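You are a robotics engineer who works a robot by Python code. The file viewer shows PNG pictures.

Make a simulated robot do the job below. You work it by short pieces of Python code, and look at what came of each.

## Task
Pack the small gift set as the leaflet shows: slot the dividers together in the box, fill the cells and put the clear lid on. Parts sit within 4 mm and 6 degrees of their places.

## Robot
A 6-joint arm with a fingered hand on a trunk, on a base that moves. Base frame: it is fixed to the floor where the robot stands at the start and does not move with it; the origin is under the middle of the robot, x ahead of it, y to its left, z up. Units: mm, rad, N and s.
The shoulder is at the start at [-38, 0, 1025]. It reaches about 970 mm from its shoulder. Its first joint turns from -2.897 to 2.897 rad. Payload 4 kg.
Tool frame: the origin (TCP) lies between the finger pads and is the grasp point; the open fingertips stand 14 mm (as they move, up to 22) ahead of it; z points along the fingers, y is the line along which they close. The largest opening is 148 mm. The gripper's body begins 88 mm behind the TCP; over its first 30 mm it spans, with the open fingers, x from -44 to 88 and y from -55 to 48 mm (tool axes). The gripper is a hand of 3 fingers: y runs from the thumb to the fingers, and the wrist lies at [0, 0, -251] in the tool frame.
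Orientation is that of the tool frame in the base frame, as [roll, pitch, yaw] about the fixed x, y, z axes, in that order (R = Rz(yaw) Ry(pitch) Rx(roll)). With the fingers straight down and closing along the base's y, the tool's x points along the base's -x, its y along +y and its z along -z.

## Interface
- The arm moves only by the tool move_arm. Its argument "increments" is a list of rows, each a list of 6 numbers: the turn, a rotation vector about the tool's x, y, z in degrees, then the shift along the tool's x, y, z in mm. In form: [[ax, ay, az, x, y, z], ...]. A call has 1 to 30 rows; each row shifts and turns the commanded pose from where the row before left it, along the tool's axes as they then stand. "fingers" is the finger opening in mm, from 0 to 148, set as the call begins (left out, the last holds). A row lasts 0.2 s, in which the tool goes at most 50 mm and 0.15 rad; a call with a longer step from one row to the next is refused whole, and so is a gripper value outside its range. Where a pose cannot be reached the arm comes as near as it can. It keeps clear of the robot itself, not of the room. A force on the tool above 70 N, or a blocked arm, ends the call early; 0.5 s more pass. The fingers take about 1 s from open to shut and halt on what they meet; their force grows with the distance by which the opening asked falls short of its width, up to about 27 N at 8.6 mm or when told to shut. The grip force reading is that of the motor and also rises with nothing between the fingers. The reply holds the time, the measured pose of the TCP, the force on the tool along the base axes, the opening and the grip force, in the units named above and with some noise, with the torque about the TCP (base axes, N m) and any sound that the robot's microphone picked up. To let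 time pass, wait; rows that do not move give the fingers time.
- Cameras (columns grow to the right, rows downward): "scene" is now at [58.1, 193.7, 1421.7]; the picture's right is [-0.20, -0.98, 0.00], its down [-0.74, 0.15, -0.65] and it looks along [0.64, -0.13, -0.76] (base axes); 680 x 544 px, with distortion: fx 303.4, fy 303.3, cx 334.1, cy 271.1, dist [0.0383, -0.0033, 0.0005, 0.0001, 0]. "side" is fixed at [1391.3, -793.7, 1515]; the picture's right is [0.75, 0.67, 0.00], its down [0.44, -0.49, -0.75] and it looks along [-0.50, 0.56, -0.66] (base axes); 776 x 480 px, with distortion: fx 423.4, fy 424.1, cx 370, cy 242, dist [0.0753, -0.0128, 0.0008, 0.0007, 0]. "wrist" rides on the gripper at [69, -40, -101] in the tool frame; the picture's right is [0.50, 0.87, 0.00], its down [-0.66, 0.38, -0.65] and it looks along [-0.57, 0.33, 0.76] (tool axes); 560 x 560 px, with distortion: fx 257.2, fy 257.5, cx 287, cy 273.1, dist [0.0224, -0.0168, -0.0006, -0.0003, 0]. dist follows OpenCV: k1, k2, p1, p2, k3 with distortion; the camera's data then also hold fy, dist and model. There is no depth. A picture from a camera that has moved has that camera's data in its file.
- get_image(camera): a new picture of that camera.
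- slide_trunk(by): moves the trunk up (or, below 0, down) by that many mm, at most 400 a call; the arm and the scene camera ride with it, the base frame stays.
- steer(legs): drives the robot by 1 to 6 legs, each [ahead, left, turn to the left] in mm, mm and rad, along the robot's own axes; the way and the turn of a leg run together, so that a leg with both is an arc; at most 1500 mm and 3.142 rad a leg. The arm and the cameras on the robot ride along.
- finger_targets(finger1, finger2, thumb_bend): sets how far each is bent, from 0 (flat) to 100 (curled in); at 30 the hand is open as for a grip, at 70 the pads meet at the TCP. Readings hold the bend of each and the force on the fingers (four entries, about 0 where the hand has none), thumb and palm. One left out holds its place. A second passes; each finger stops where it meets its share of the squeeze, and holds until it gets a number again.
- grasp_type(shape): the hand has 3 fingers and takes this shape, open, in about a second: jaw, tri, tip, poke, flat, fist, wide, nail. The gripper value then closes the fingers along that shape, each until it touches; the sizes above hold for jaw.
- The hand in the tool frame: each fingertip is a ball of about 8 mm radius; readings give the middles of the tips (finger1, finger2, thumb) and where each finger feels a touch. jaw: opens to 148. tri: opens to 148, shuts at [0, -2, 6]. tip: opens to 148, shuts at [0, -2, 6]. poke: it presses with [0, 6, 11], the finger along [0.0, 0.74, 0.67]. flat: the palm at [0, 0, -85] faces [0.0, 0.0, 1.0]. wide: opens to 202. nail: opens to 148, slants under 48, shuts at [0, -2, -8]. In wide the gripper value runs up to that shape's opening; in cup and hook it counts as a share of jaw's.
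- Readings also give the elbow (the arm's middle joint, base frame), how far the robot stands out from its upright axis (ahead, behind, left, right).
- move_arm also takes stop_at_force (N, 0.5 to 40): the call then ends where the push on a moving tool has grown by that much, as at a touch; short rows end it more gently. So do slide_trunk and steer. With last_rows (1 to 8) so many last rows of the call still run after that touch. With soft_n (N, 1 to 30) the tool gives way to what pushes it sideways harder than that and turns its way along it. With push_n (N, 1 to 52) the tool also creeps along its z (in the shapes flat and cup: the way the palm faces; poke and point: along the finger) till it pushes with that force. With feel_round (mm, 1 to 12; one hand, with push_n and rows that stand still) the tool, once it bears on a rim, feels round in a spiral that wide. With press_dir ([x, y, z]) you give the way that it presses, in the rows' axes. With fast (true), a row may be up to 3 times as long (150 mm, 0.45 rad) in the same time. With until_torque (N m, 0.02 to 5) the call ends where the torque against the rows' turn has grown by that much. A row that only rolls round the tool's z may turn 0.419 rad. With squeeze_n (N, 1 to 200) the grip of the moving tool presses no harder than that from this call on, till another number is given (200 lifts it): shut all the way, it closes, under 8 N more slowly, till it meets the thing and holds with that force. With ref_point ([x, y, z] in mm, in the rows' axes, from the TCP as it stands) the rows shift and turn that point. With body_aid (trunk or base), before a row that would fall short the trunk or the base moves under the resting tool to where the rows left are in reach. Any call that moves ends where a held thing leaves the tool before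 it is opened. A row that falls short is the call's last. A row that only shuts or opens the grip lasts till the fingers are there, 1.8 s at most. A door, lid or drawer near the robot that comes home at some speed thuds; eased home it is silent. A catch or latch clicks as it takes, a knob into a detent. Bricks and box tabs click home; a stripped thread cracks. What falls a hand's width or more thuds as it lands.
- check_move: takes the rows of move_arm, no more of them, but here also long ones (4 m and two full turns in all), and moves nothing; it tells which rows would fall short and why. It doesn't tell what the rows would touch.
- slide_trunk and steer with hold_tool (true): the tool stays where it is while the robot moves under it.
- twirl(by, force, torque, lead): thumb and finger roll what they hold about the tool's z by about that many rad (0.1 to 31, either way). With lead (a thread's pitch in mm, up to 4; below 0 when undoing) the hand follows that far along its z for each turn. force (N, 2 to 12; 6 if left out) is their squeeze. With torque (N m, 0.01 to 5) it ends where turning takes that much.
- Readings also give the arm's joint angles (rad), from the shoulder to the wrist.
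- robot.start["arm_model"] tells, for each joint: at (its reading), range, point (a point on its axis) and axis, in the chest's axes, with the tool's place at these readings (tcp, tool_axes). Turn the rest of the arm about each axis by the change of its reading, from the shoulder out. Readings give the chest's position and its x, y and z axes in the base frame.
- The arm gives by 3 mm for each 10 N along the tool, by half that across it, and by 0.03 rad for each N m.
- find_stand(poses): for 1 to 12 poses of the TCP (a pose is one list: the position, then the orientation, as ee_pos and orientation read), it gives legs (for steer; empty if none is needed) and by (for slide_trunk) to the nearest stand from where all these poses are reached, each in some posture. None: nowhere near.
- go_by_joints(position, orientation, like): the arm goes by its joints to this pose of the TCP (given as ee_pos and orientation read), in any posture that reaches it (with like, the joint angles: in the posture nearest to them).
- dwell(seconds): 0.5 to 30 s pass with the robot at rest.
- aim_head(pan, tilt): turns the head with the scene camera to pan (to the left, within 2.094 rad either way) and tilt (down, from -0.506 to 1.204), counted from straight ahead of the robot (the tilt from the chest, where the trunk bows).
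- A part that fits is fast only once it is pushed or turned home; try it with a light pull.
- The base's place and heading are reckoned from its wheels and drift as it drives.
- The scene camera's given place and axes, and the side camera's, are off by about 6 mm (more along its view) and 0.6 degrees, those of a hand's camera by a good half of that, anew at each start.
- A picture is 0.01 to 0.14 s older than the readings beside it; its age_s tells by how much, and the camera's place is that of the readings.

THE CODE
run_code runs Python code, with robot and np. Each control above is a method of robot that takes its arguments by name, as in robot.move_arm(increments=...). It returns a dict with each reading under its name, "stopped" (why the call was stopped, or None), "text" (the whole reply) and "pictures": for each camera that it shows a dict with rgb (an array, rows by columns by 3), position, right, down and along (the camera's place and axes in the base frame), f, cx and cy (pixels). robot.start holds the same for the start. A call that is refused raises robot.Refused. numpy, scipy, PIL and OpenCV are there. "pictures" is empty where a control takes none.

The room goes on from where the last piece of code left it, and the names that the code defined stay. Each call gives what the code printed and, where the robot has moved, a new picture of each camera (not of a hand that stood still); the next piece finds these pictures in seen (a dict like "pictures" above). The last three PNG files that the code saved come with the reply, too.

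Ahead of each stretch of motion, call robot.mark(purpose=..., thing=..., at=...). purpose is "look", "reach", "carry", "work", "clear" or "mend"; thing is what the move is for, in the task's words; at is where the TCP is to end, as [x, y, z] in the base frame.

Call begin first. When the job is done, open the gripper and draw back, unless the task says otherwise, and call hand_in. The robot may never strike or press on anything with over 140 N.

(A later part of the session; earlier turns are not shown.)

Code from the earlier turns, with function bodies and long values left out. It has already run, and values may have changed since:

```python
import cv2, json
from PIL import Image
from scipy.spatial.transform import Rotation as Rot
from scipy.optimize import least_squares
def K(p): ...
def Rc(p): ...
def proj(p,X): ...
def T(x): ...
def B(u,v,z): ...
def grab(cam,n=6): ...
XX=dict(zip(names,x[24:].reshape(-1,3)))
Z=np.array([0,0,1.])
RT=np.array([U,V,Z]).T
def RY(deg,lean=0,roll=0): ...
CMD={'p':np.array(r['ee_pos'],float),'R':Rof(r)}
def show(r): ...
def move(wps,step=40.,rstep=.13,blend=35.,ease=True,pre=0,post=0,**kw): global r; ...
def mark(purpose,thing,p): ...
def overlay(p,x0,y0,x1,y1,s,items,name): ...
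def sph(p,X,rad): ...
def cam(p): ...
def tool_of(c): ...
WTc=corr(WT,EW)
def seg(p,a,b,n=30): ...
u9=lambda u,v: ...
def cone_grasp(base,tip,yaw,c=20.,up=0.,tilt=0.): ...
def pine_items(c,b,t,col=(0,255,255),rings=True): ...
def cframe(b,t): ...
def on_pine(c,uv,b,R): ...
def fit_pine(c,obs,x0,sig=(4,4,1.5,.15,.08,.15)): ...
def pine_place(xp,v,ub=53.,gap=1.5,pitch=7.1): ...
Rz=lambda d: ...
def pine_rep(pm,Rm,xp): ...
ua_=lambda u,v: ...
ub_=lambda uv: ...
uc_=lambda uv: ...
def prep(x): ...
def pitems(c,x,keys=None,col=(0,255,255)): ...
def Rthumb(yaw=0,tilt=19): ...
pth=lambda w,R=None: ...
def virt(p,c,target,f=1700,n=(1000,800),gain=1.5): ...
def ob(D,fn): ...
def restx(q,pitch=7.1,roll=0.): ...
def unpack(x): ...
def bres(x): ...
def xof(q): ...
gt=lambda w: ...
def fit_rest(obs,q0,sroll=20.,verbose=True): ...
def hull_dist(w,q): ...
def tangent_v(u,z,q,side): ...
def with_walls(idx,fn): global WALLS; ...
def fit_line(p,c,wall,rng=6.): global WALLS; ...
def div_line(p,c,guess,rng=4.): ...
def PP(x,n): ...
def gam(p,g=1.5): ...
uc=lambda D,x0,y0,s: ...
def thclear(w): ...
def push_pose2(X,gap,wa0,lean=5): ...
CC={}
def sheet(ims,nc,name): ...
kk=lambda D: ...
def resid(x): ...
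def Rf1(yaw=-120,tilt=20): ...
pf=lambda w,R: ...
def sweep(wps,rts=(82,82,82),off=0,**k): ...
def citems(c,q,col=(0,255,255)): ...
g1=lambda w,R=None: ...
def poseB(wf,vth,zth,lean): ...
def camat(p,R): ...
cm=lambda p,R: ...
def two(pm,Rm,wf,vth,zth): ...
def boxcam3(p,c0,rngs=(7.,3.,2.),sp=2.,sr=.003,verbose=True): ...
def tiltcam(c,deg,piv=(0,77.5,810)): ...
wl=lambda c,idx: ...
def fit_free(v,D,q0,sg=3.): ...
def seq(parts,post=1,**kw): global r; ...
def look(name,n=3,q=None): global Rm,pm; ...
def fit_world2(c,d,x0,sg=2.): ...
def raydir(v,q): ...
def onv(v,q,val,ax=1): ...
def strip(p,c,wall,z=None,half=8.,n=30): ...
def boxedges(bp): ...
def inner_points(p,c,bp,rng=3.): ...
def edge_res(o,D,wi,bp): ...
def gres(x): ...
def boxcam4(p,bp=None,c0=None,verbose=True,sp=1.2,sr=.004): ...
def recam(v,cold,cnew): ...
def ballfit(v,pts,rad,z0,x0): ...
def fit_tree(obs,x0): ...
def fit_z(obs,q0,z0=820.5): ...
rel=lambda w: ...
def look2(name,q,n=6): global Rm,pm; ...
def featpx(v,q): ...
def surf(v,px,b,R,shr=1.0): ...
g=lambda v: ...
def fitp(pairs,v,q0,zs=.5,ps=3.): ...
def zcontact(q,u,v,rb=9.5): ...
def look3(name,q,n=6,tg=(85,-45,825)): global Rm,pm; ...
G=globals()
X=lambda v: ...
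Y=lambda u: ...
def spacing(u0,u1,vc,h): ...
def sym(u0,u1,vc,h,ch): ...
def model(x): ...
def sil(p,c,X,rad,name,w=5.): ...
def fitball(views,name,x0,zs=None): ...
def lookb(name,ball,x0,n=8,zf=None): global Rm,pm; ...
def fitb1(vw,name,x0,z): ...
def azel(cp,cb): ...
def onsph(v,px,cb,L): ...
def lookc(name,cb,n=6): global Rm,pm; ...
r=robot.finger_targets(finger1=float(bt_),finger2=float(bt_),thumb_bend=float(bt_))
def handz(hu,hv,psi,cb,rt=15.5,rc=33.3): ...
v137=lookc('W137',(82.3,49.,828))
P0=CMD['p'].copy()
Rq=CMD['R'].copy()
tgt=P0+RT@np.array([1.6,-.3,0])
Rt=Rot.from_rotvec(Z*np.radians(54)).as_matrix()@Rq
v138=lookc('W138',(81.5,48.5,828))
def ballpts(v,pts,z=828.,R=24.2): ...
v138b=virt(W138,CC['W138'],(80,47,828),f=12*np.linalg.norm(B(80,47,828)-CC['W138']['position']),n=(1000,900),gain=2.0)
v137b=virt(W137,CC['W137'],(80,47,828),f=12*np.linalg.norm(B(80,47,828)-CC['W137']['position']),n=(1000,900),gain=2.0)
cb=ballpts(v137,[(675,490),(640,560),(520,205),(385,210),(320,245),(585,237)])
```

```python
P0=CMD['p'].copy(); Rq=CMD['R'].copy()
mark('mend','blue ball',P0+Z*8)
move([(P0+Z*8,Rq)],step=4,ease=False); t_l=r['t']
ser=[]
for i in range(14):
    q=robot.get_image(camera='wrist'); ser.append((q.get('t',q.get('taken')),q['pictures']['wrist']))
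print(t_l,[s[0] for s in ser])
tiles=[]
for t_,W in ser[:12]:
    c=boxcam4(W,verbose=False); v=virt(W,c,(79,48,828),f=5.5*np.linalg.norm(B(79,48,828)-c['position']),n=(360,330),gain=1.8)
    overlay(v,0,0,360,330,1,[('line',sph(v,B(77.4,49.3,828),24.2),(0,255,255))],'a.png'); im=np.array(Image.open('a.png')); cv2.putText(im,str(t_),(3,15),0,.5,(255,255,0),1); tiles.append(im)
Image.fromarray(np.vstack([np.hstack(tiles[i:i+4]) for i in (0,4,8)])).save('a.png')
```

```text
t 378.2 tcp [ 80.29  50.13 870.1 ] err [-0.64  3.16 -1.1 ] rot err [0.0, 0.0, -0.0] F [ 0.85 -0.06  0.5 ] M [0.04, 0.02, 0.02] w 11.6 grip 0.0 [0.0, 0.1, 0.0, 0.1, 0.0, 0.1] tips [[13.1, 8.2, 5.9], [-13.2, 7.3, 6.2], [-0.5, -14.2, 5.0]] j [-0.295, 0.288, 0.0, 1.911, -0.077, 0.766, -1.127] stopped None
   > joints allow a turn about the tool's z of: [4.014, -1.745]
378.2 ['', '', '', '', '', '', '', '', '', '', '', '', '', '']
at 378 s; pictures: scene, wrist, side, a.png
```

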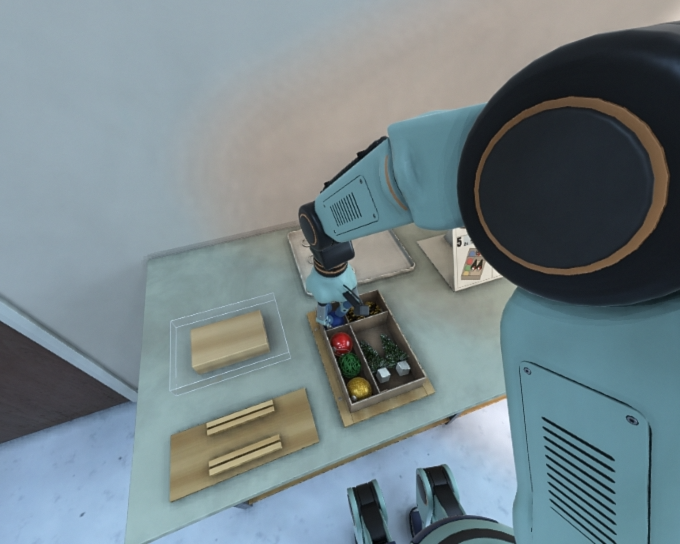

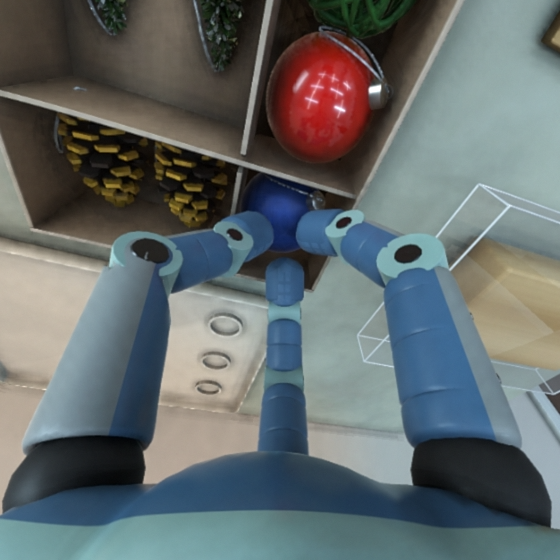

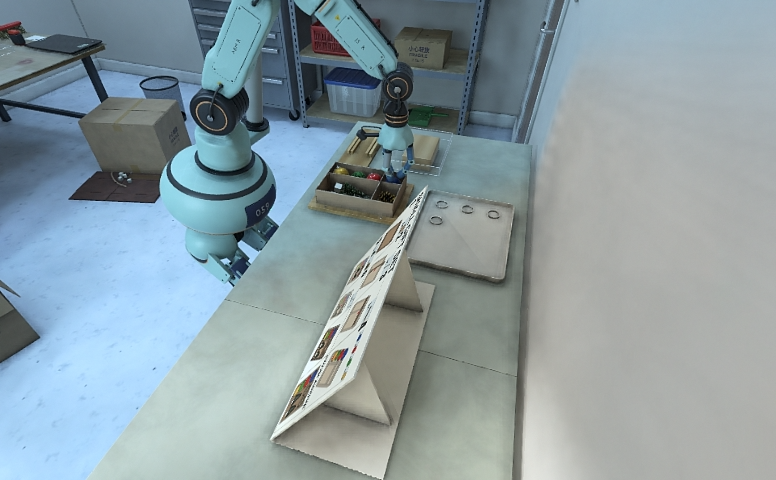

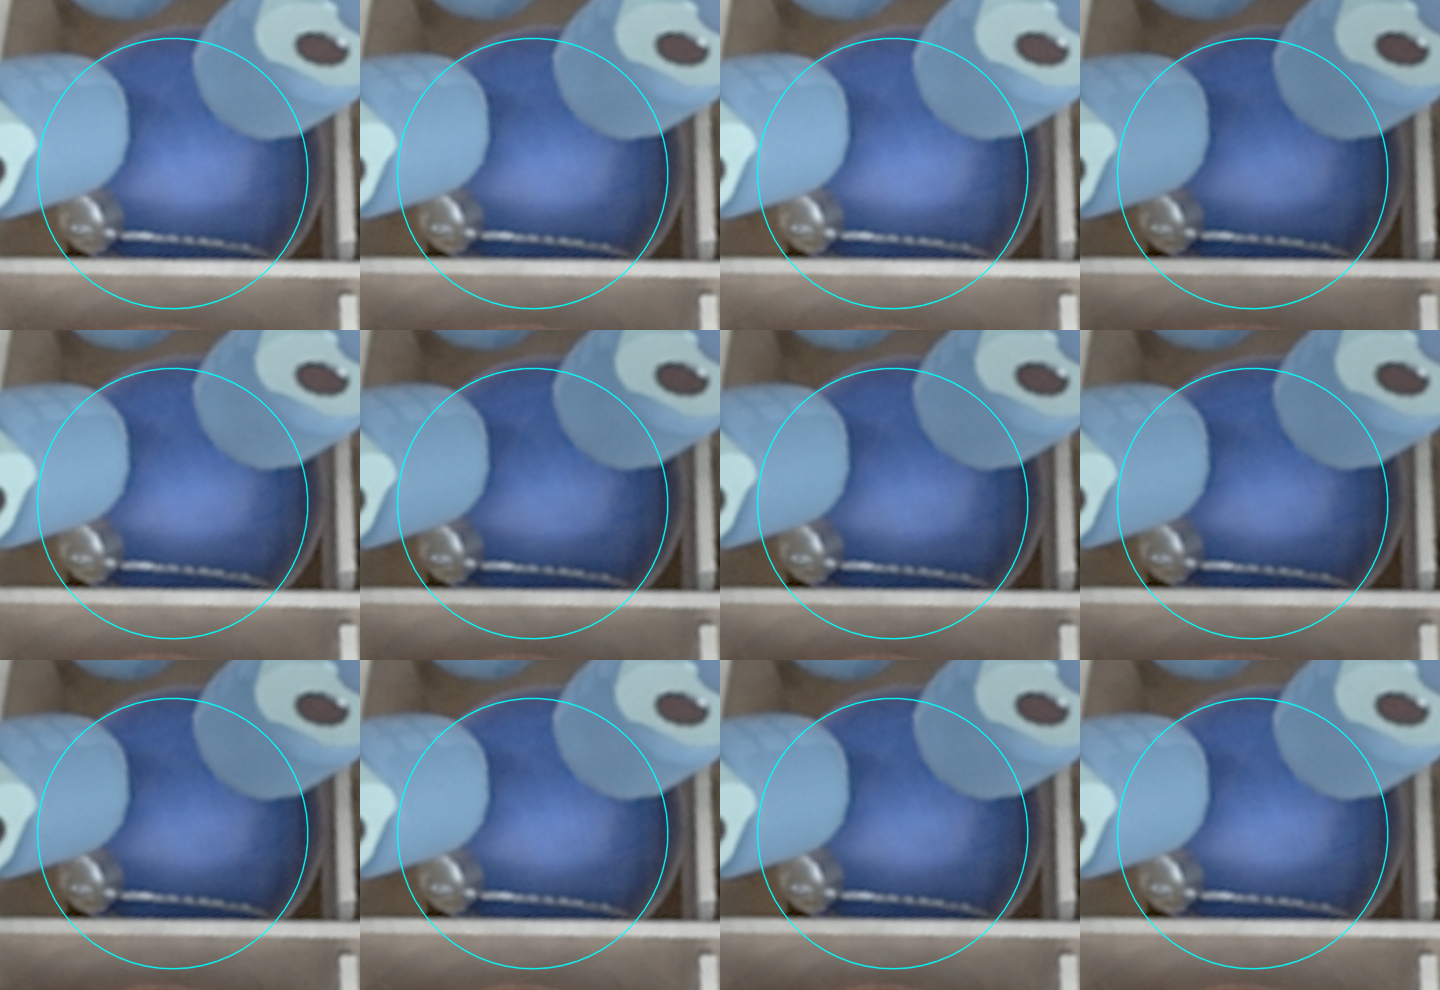

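```python
W139=grab('wrist',6); c139=boxcam4(W139)
r=robot.dwell(seconds=4); print(r['t'])
W140=grab('wrist',6); c140=boxcam4(W140); tiles=[]
for W,c in ((W139,c139),(W140,c140)):
    v=virt(W,c,(79,48,828),f=11*np.linalg.norm(B(79,48,828)-c['position']),n=(720,700),gain=2.)
    overlay(v,0,0,720,700,1,[('line',sph(v,B(79.5,46.6,828),24.2),(0,255,255))],'a.png'); tiles.append(np.array(Image.open('a.png')))
Image.fromarray(np.hstack(tiles)).save('a.png')
```

```text
cam shift [ 0.8 -0.4 -0.8] rot [-0.03 -0.    0.02] {1: (13, 0.03), 2: (20, -0.0), 3: (5, 0.05)}
382.2
cam shift [ 0.6 -0.3 -0.7] rot [-0.04 -0.01  0.05] {1: (14, -0.02), 2: (18, 0.02), 3: (5, 0.04)}
at 382 s; pictures: scene, wrist, side, a.png
```

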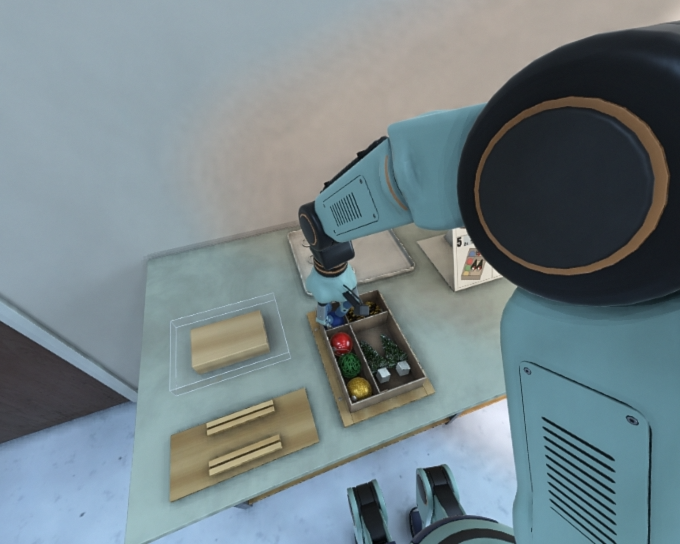

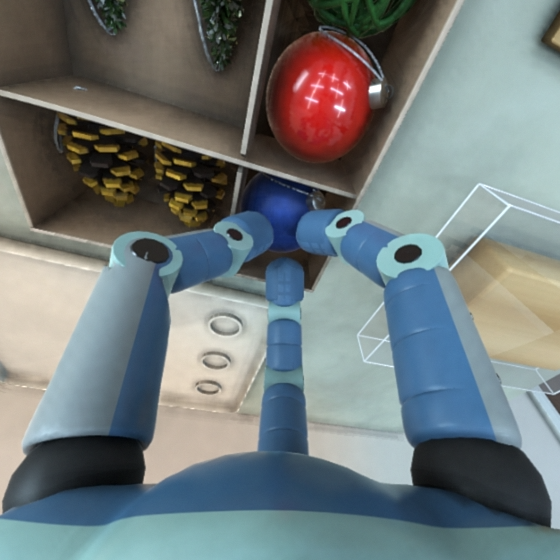

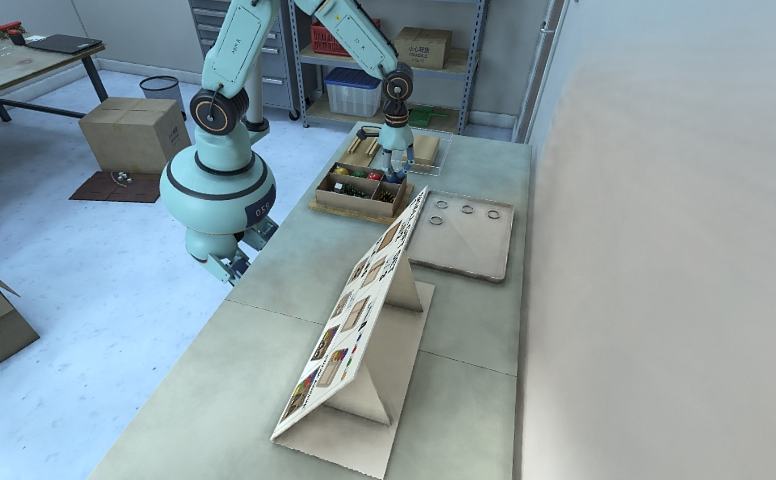

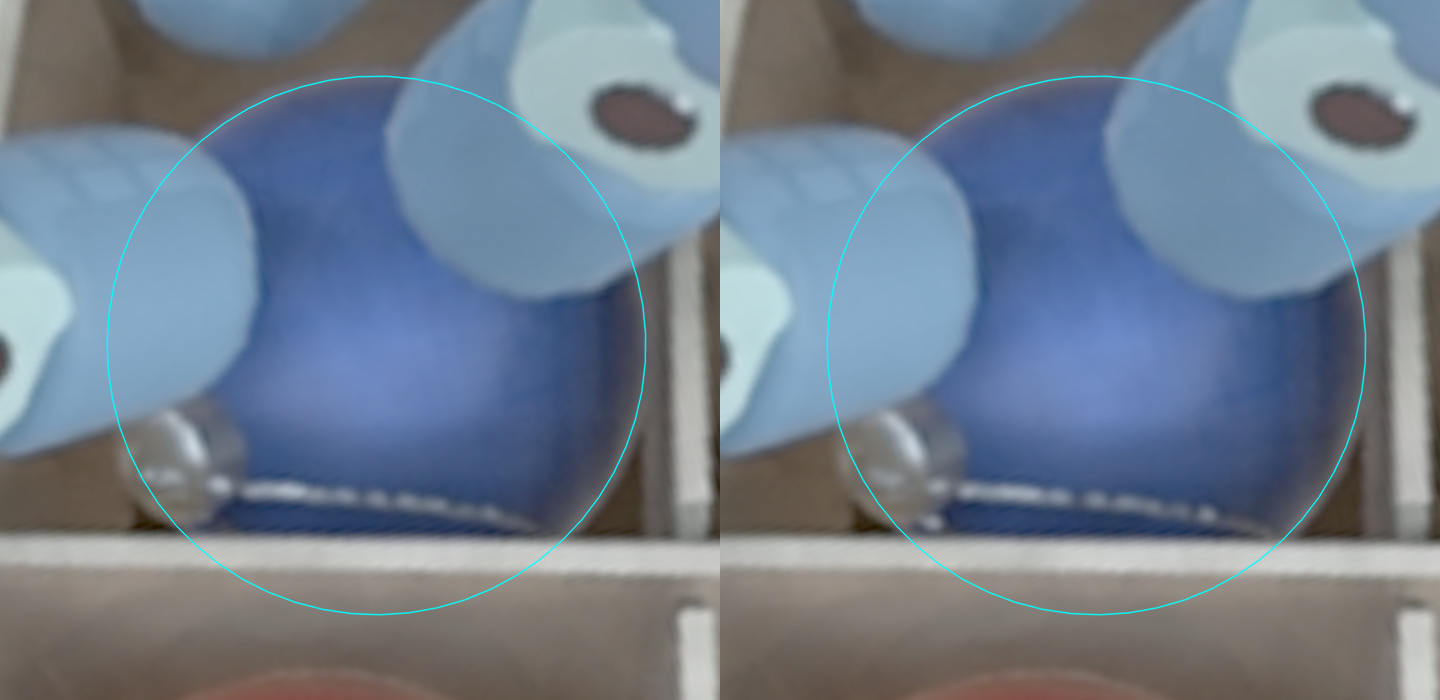

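```python
P0=CMD['p'].copy(); Rq=CMD['R'].copy(); R0_=RY(0)
mark('reach','clear lid',B(114.7,220.5,838))
move([(P0+Z*25,Rq),(B(88,85,908),RY(-10))],step=28,blend=15,ease=False)
move([(B(114.7,220.5,900),R0_),(B(114.7,220.5,868),R0_)],step=32,blend=20,post=2,fingers=196,squeeze_n=16)
print(r['bend'])
W141=grab('wrist',8); S141=grab('scene',10); c141=cam(W141)
LT=[T(XX[k]) for k in ('lFR','lBR','lBL','lFL')]; print(np.round(LT,1))
def liditems(c,cu,cv_,yaw,zt,L=226.,Wd=157.5,h=28.,col=(255,255,0)):
    Rr=np.array([[np.cos(np.radians(yaw)),-np.sin(np.radians(yaw))],[np.sin(np.radians(yaw)),np.cos(np.radians(yaw))]])
    P=[np.array([cu,cv_])+Rr@[a*L/2,b*Wd/2] for a,b in((-1,-1),(1,-1),(1,1),(-1,1))]
    return [('line',seg(c,B(*P[i],z),B(*P[(i+1)%4],z),60),col) for i in range(4) for z in (zt,zt-h)]
overlay(W141,0,0,560,560,2.2,liditems(c141,114.7,270.5,90,842.5),'a.png')
```

```text
t 383.1 tcp [ 90.26  85.94 907.6 ] err [ 2.26  0.94 -0.4 ] rot err [-0.05, -0.11, 0.08] F [-0.27 -0.1  -0.2 ] M [0.0, -0.02, 0.0] w 11.5 grip 0.1 [0.1, 0.1, 0.0, 0.0, 0.0, 0.0] tips [[13.1, 8.2, 5.9], [-13.2, 7.3, 6.2], [-0.5, -14.2, 5.0]] j [-0.384, 0.265, 0.0, 1.826, -0.094, 0.878, -1.096] stopped None
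   > joints allow a turn about the tool's z of: [4.014, -1.92]
t 385.0 tcp [113.59 222.46 865.3 ] err [-1.11  1.96 -2.7 ] rot err [0.09, 0.11, 0.05] F [-0.33  0.48  0.8 ] M [-0.03, -0.01, -0.02] w 195.7 grip 0.1 [0.0, 0.0, 0.1, 0.0, 0.0, 0.0] tips [[92.0, 53.4, -10.5], [-92.1, 52.9, -9.2], [-0.2, -106.2, -10.4]] j [-0.613, 0.499, 0.0, 1.587, -0.136, 0.908, -1.019] stopped None
   > mean force: [0.11, 0.19, -0.34]
   > joints allow a turn about the tool's z of: [4.014, -1.92]
[8.0, 8.0, 1.0]
[[ 35.5 157.7 842.6]
 [192.7 157.5 844.4]
 [194.1 382.9 842.7]
 [ 36.5 384.1 842.3]]
at 385 s; pictures: scene, wrist, side, a.png
```

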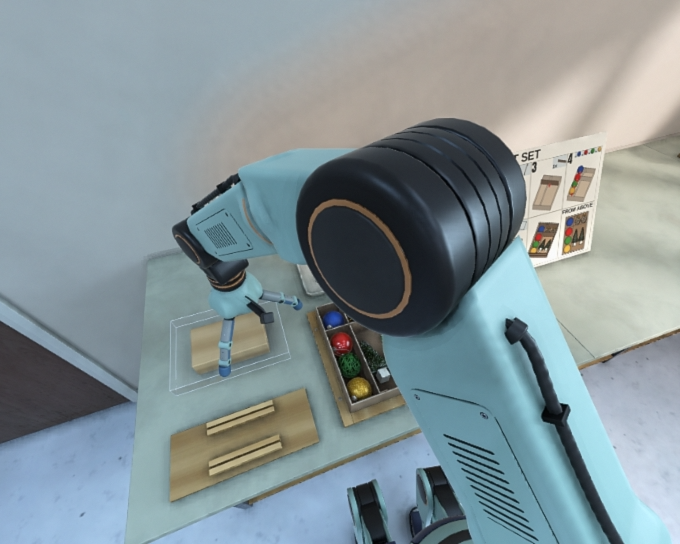

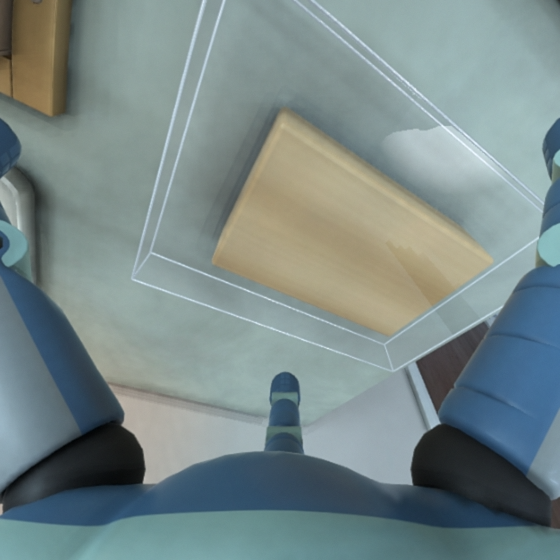

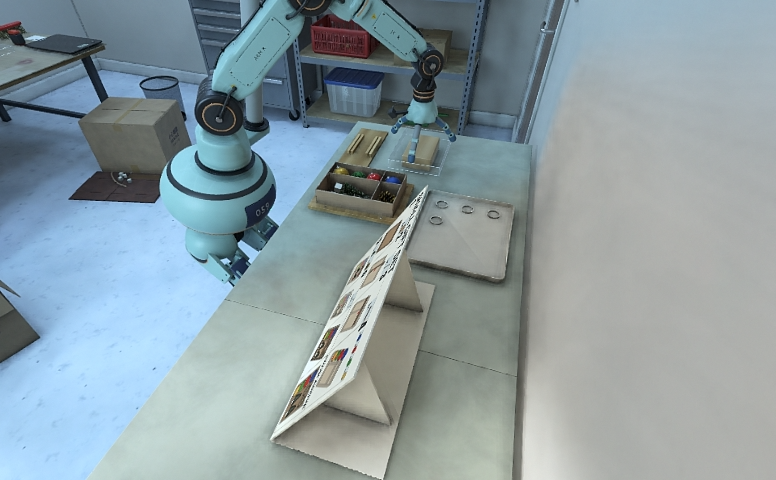

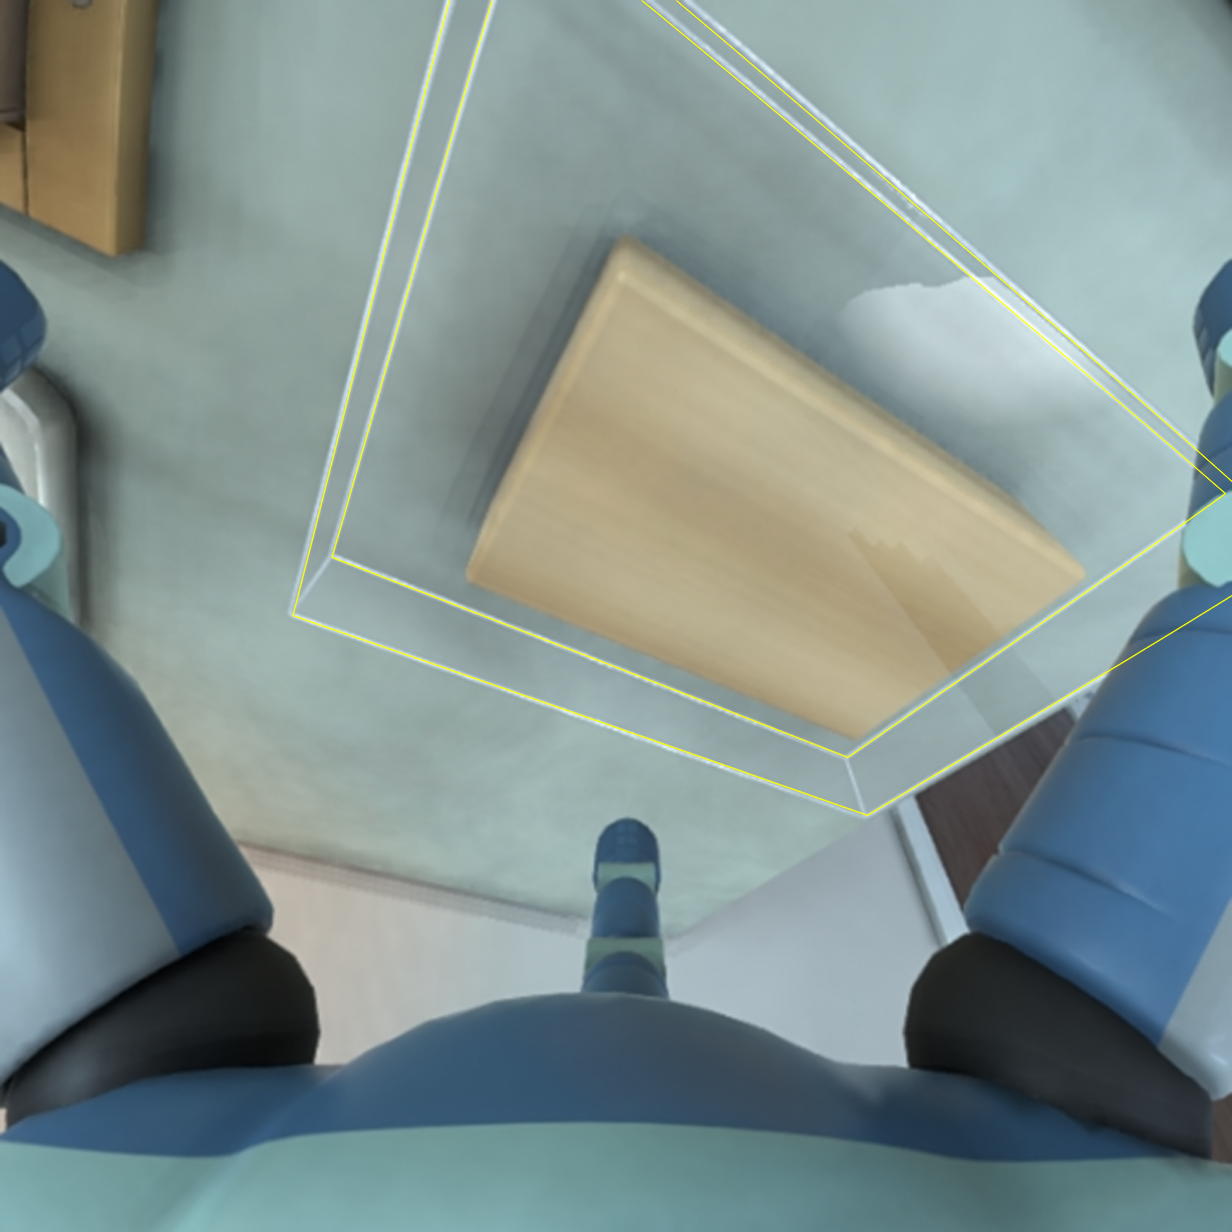

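```python
import time
def lid_edges(L,Wd,h):
    P=np.array([[-L/2,-Wd/2],[L/2,-Wd/2],[L/2,Wd/2],[-L/2,Wd/2]]); return [(np.r_[P[i],z],np.r_[P[(i+1)%4],z]) for z in (0,-h) for i in range(4)]
LD=[226.,157.5,28.]
def lid_pts(p,c,X,R,rng,dims,n=26,thr=9):
    g=p['rgb'].astype(np.float32); g=g[...,2]*.6+g[...,0]*.4; ts=np.arange(-rng-2.5,rng+2.51,.25); out=[]
    for ei,(a,b) in enumerate(lid_edges(*dims)):
        P=X+np.linspace(a,b,n+2)[1:-1]@R.T; q=(P-c['position'])@Rc(c); ok=(q[:,2]>20)&(np.hypot(q[:,0],q[:,1])<1.4*q[:,2])
        if not ok.any(): continue
        P=P[ok]; d=R@(b-a)/np.linalg.norm(b-a); uv=proj(c,P); t=proj(c,P+d)-uv; t/=np.linalg.norm(t,axis=1)[:,None]; nn=np.c_[-t[:,1],t[:,0]]
        S=uv[:,None,None]+ts[None,:,None,None]*nn[:,None,None]+np.array([-1.5,0,1.5])[None,None,:,None]*t[:,None,None]
        ins=(S.min((1,2,3))>1)&(S.max((1,2,3))<558); S=S.reshape(len(P),-1,2).astype(np.float32)
        y=cv2.remap(g,S[...,0],S[...,1],cv2.INTER_CUBIC).reshape(len(P),len(ts),3).mean(2)
        k=y[:,10:-10]-np.maximum(y[:,:-20],y[:,20:])
        for j in np.where(ins)[0]:
            i=np.argmax(k[j])
            if k[j,i]>thr and 0<i<k.shape[1]-1:
                w=np.maximum(y[j,i+4:i+17]-max(y[j,i],y[j,i+20])-.3*k[j,i],0); out.append((ei,uv[j]+nn[j]*(w@ts[i+4:i+17])/w.sum()))
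    return out
def lid_fit(p,c,X,R,rngs=(5,2),dims=None,free=False,verbose=True):
    dims=list(LD if dims is None else dims)
    for rng in rngs:
        pts=lid_pts(p,c,X,R,rng,dims); ei=np.array([q[0] for q in pts]); uv=np.array([q[1] for q in pts])
        und=cv2.undistortPoints(uv[None].astype(float),K(c),np.array(c['dist']))[:,0]; D=np.c_[und,np.ones(len(und))]@Rc(c).T; D/=np.linalg.norm(D,axis=1)[:,None]
        def f(x):
            dm=np.array(dims)+(x[6:9] if free else 0); E=np.array(lid_edges(*dm)); Rn=Rot.from_rotvec(x[3:6]).as_matrix()@R
            a=X+x[:3]+E[:,0]@Rn.T-c['position']; b=X+x[:3]+E[:,1]@Rn.T-c['position']; N=np.cross(a,b); N/=np.linalg.norm(N,axis=1)[:,None]
            return np.r_[(N[ei]*D).sum(1)*257/.3,x[:3]/20,x[3:6]/.2,x[6:]/5]
        s=least_squares(f,np.zeros(9 if free else 6),loss='cauchy',x_scale=[1,1,1,.01,.01,.01]+[1]*(3*free)); x=s.x
        X=X+x[:3]; R=Rot.from_rotvec(x[3:6]).as_matrix()@R
        if free: dims=list(np.array(dims)+x[6:9])
    if verbose: print('n',np.bincount(ei,minlength=8).tolist(),'inl',int((abs(s.fun[:len(ei)])<2).sum()),'dims',np.round(dims,1))
    return X,R,dims
def lid_items(c,X,R,col=(255,255,0)): return [('line',seg(c,X+R@a,X+R@b,60),col) for a,b in lid_edges(*LD)]
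def rpy(R): return np.round(Rot.from_matrix(RT.T@R).as_euler('xyz',degrees=True),2)
RL0=RT@Rot.from_rotvec([0,0,np.pi/2]).as_matrix(); t0=time.time()
XL,RL,_=lid_fit(W141,c141,B(114.7,270.5,842.5),RL0); print(time.time()-t0,T(XL),rpy(RL))
X_,R_,dm=lid_fit(W141,c141,XL,RL,free=True); print(T(X_),rpy(R_))
pm,Rm=tool_of(c141); print('tcp',T(pm),'lid in tool',((XL-pm)@Rm).round(1))
for k in ('W76','W77','W78','W135','W137','W138'):
    try:
        c=cam(G[k]) if int(k[1:])<100 else CC[k]; X_,R_,dm=lid_fit(G[k],c,XL,RL); print(k,T(X_).round(1),rpy(R_))
    except Exception as e: print(k,e)
```

```text
n [26, 17, 17, 22, 26, 25, 21, 24] inl 178 dims [226.  157.5  28. ]
0.16573500633239746 [114.27 270.29 842.78] [-0.32 -0.01 89.68]
n [26, 17, 17, 22, 26, 25, 21, 24] inl 178 dims [225.6 158.   28.5]
[114.61 269.99 842.97] [-0.09 -0.17 89.68]
tcp [114.69 222.39 865.84] lid in tool [ 0.2 47.9 23. ]
n [11, 25, 23, 16, 4, 9, 19, 26] inl 132 dims [226.  157.5  28. ]
W76 [113.1 267.  844.3] [-0.15  0.1  89.43]
n [10, 22, 25, 14, 5, 8, 22, 22] inl 125 dims [226.  157.5  28. ]
W77 [111.8 268.8 845.3] [-0.07  0.02 89.55]
n [11, 24, 24, 26, 5, 8, 21, 26] inl 145 dims [226.  157.5  28. ]
W78 [112.5 267.9 844.4] [-0.15  0.18 89.47]
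n [7, 0, 1, 12, 9, 0, 4, 11] inl 44 dims [226.  157.5  28. ]
W135 [113.8 268.  844.9] [ 0.17  0.05 89.97]
n [7, 0, 0, 14, 9, 0, 3, 12] inl 45 dims [226.  157.5  28. ]
W137 [114.  268.4 843.8] [ 0.06  0.27 89.89]
n [9, 0, 2, 14, 12, 0, 6, 14] inl 57 dims [226.  157.5  28. ]
W138 [114.8 268.4 843.5] [ 0.05  0.01 89.71]
at 385 s; pictures: none, as the robot has not moved
```

```python
LD[:]=[225.7,157.9,28.4]
P0=CMD['p'].copy(); Rg=RY(-.35); tgt=P0+RT@np.array([-.3,-1.5,-27.])
move([(tgt,Rg)],step=12,post=2)
def lidlook(name,n=3,X0=None,R0=None,rngs=(6,2),show_=True):
    global XT,RTL
    W=grab('wrist',n); G[name]=W
    if X0 is None: X0,R0=XT,RTL
    XT,RTL,_=lid_fit(W,WTc,X0,R0,rngs=rngs,verbose=show_)
    e=Rot.from_matrix(RTL@RTL0.T).as_rotvec(degrees=True); print('lid in tool',XT.round(2),'tilt',e.round(2)); return W
RTL0=RY(0).T@RL0
print({k:(WTc[k] if k in('f','cx','cy') else None) for k in WTc if k!='rgb'})
W=lidlook('W142',5,np.array([0,49.5,-4.]),RTL0)
overlay(W,0,0,560,560,2.,lid_items(WTc,XT,RTL),'a.png')
```

```text
t 386.3 tcp [115.1  221.44 841.5 ] err [0.7  2.44 0.5 ] rot err [0.09, 0.11, 0.4] F [-0.22 -0.23  0.5 ] M [-0.01, -0.0, -0.02] w 195.7 grip 0.1 [0.0, 0.1, 0.0, 0.1, 0.0, 0.0] tips [[92.0, 53.4, -10.5], [-92.1, 52.9, -9.2], [-0.2, -106.2, -10.4]] j [-0.606, 0.538, 0.0, 1.6, -0.14, 0.852, -1.018] stopped None
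   > mean force: [0.44, -0.09, 0.53]
   > joints allow a turn about the tool's z of: [4.014, -1.92]
{'position': None, 'right': None, 'down': None, 'along': None, 'f': 257.2, 'cx': 287.0, 'cy': 273.1, 'fy': None, 'dist': None, 'model': None, 'age_s': None}
n [26, 9, 12, 22, 26, 1, 17, 23] inl 136 dims [225.7 157.9  28.4]
lid in tool [ 0.95 48.63 -3.51] tilt [-0.16 -0.26  0.44]
at 386 s; pictures: scene, wrist, side, a.png
```

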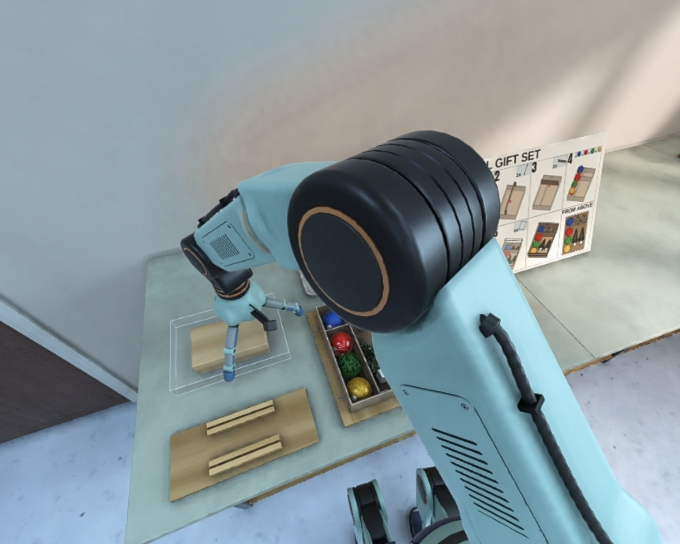

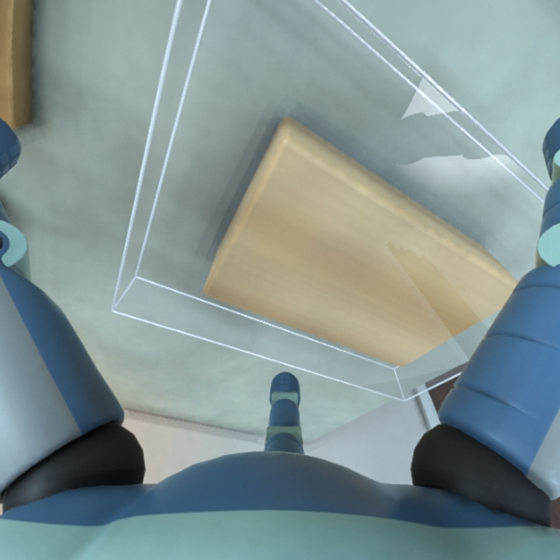

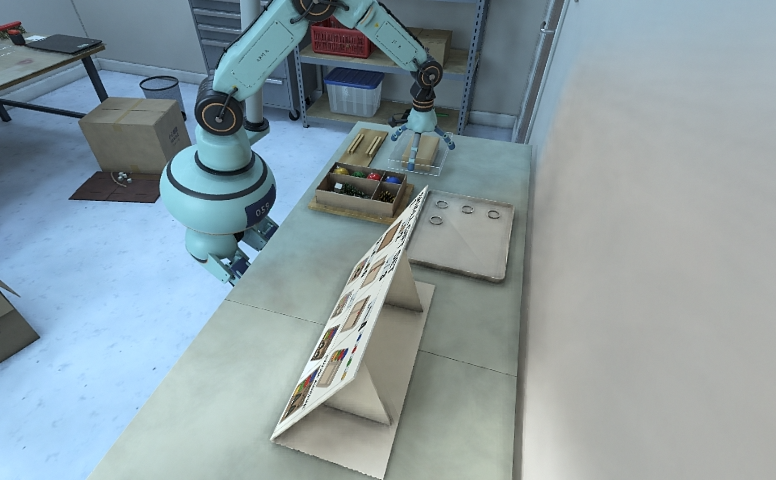

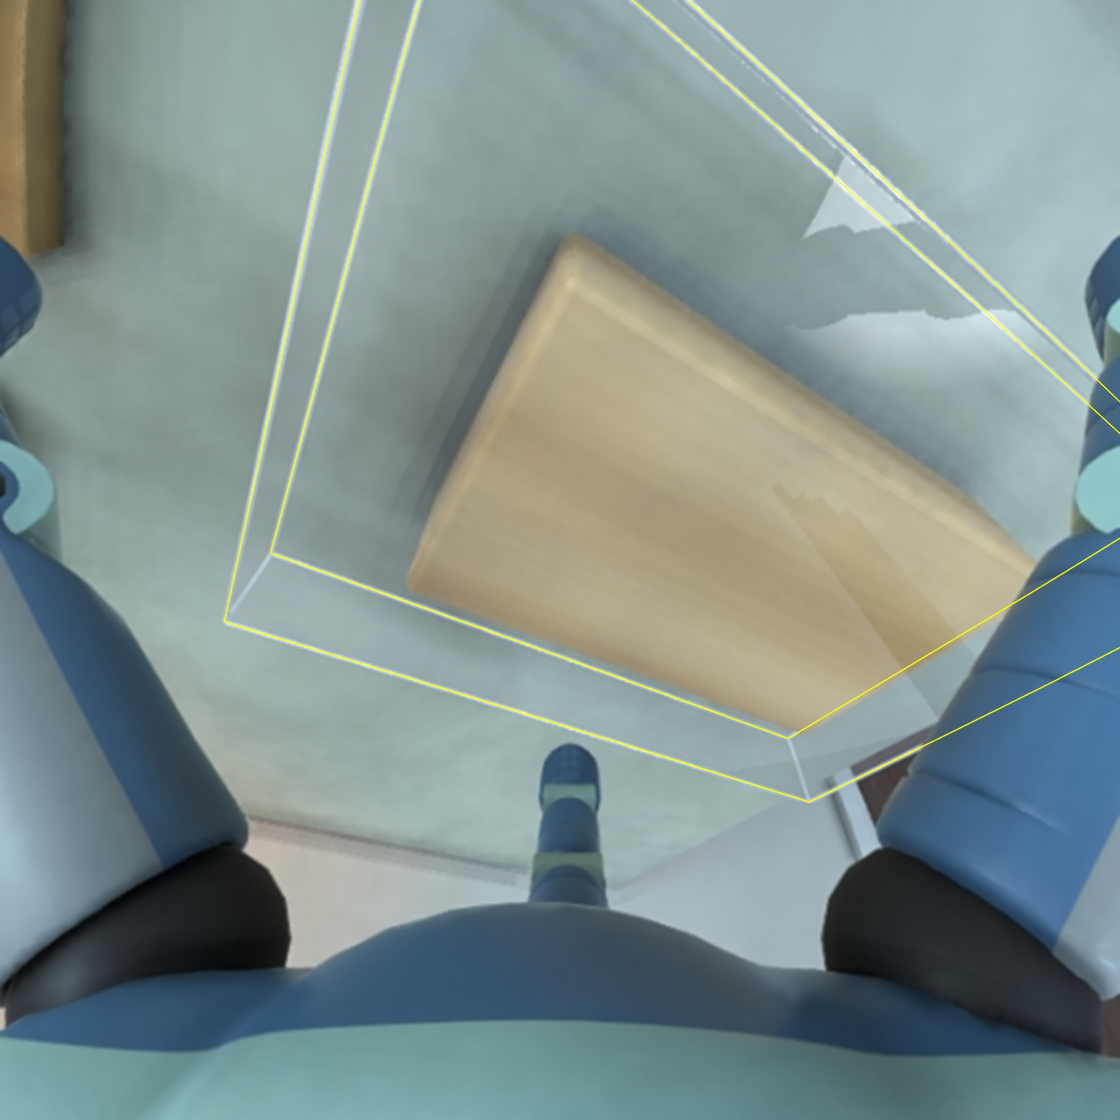

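```python
move([(CMD['p']+RT@np.array([-.6,-.3,-2.6]),Rg)],step=3,ease=False)
move([],pre=2,fingers=174,squeeze_n=16)
print(r['bend'])
W=lidlook('W143',3)
overlay(W,0,0,560,560,2.,lid_items(WTc,XT,RTL),'a.png')
```

```text
t 386.9 tcp [113.95 221.31 838.1 ] err [ 0.15  2.61 -0.3 ] rot err [0.09, -0.0, 0.4] F [ 0.01 -0.22  0.5 ] M [0.02, 0.0, -0.01] w 195.7 grip 0.0 [0.0, 0.1, 0.0, 0.0, 0.0, 0.1] tips [[92.0, 53.4, -10.5], [-92.1, 52.9, -9.2], [-0.2, -106.2, -10.4]] j [-0.606, 0.538, 0.0, 1.606, -0.141, 0.845, -1.016] stopped None
   > joints allow a turn about the tool's z of: [4.014, -1.92]
t 388.8 tcp [114.44 219.76 838.8 ] err [0.64 1.06 0.4 ] rot err [0.38, -0.06, 0.34] F [ 0.5  -1.55  3.6 ] M [0.13, -0.03, -0.03] w 173.2 grip 0.0 [4.0, 4.3, 0.0, 0.0, 0.0, 0.1] tips [[86.6, 49.2, -3.9], [-86.2, 48.9, -4.4], [0.3, -94.8, -2.2]] j [-0.604, 0.536, 0.0, 1.607, -0.136, 0.845, -1.021] stopped None
   > mean force: [0.05, -0.06, 1.37]
   > touch: [[79.6, 47.9, -4.5], [-80.0, 49.0, -4.3], -]
   > joints allow a turn about the tool's z of: [4.014, -1.92]
[15.0, 15.0, 11.0]
n [25, 8, 9, 22, 26, 0, 13, 23] inl 126 dims [225.7 157.9  28.4]
lid in tool [ 0.49 46.75 -4.01] tilt [ 0.07 -0.17  0.41]
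at 389 s; pictures: scene, wrist, side, a.png
```

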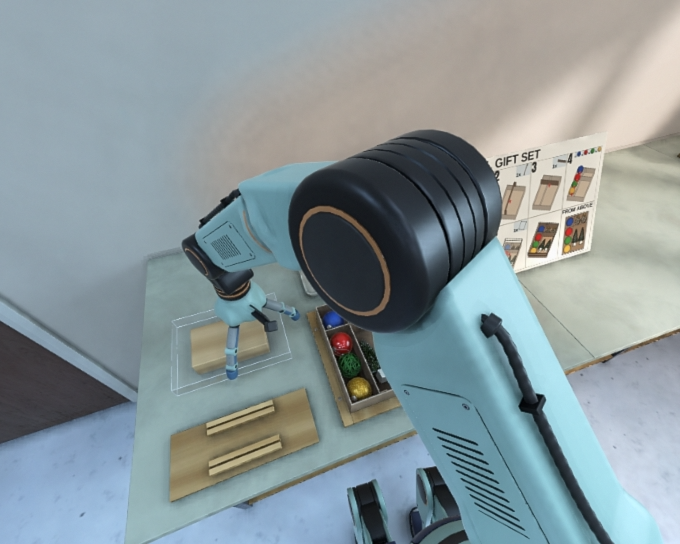

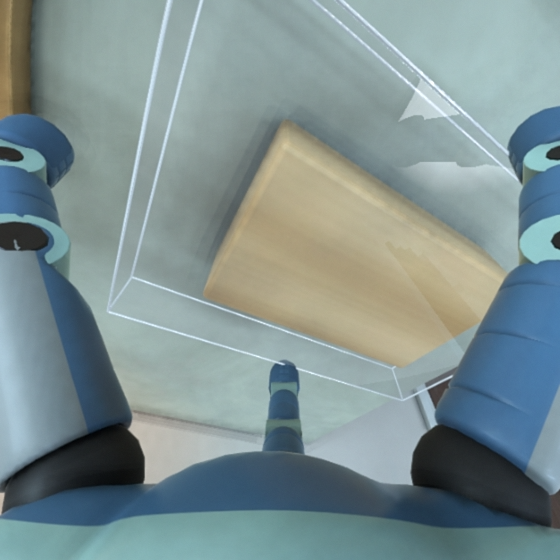

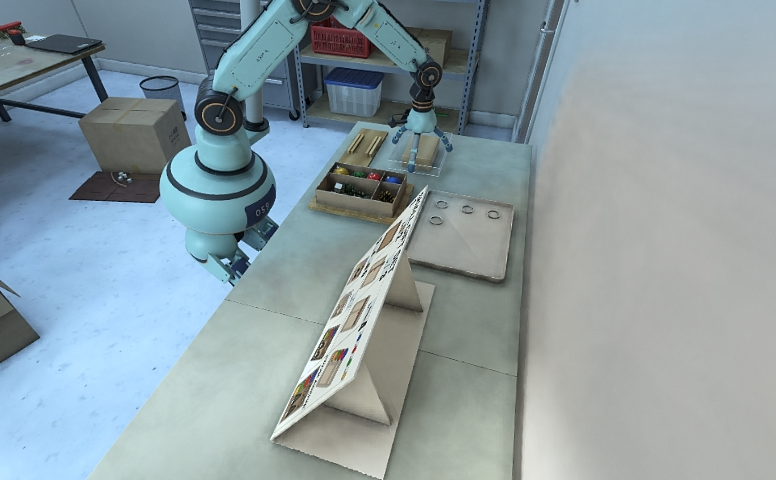

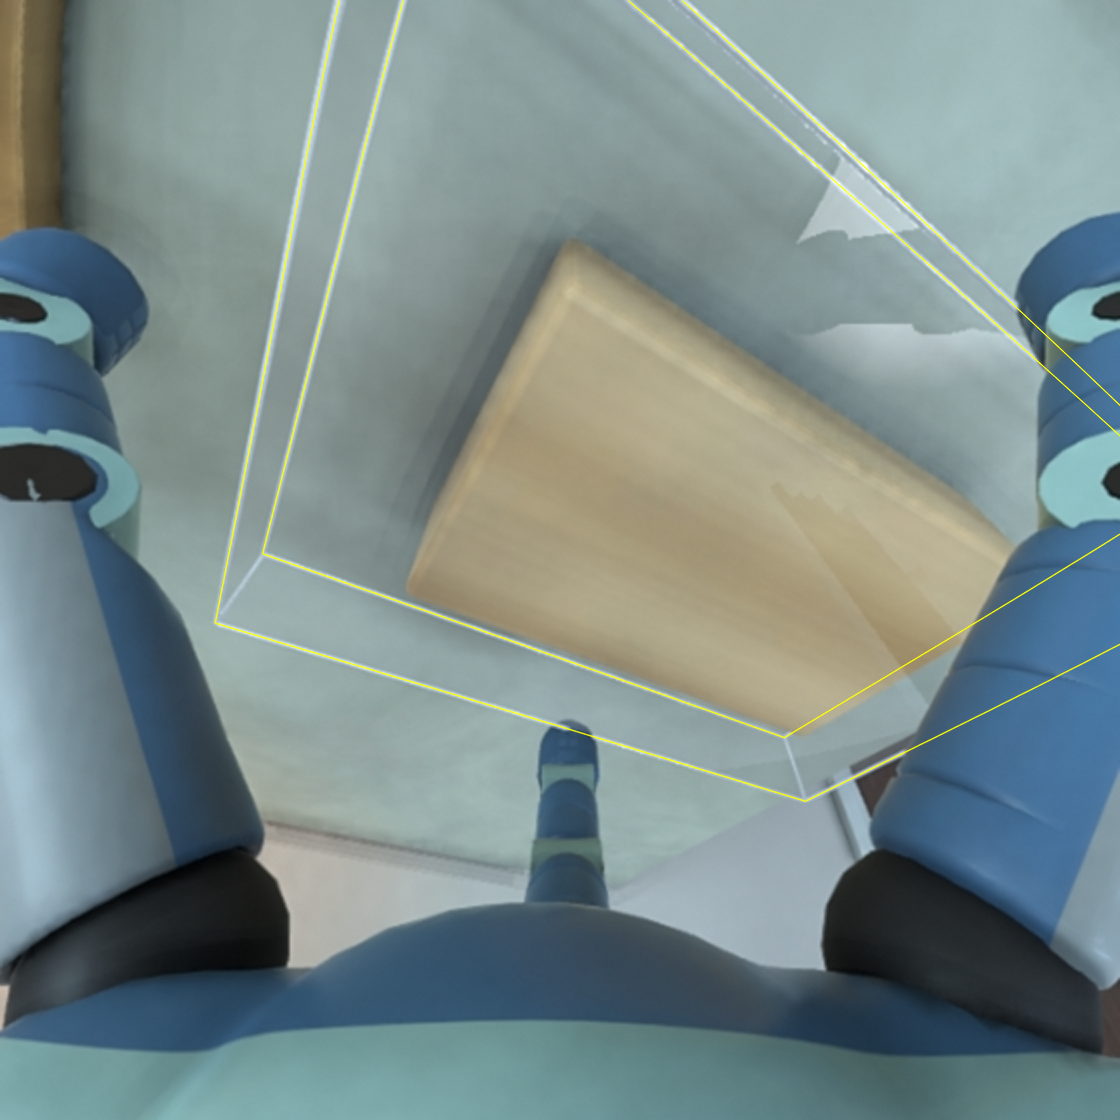

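```python
r=robot.finger_targets(thumb_bend=34.3); show(r); print(r['bend'])
W=lidlook('W144',3)
overlay(W,0,0,560,560,2.,lid_items(WTc,XT,RTL),'a.png')
```

```text
t 389.8 tcp [114.35 219.8  838.8 ] err [0.55 1.1  0.4 ] rot err [0.38, 0.06, 0.34] F [-0.01 -0.98  3.  ] M [0.18, 0.03, 0.01] w 149.4 grip 6.0 [5.8, 5.7, 0.0, 0.0, 0.0, 0.1] tips [[86.6, 49.2, -3.9], [-86.1, 49.5, -5.7], [0.5, -91.9, 2.3]] j [-0.604, 0.536, 0.0, 1.607, -0.134, 0.846, -1.023] stopped None
   > mean force: [0.44, -0.48, 3.14]
   > touch: [[80.5, 48.0, -4.4], [-79.4, 49.4, -4.4], -]
[16.0, 16.0, 11.0]
n [25, 8, 9, 23, 26, 0, 13, 23] inl 127 dims [225.7 157.9  28.4]
lid in tool [ 0.43 46.7  -3.99] tilt [ 0.09 -0.25  0.44]
at 390 s; pictures: scene, wrist, side, a.png
```

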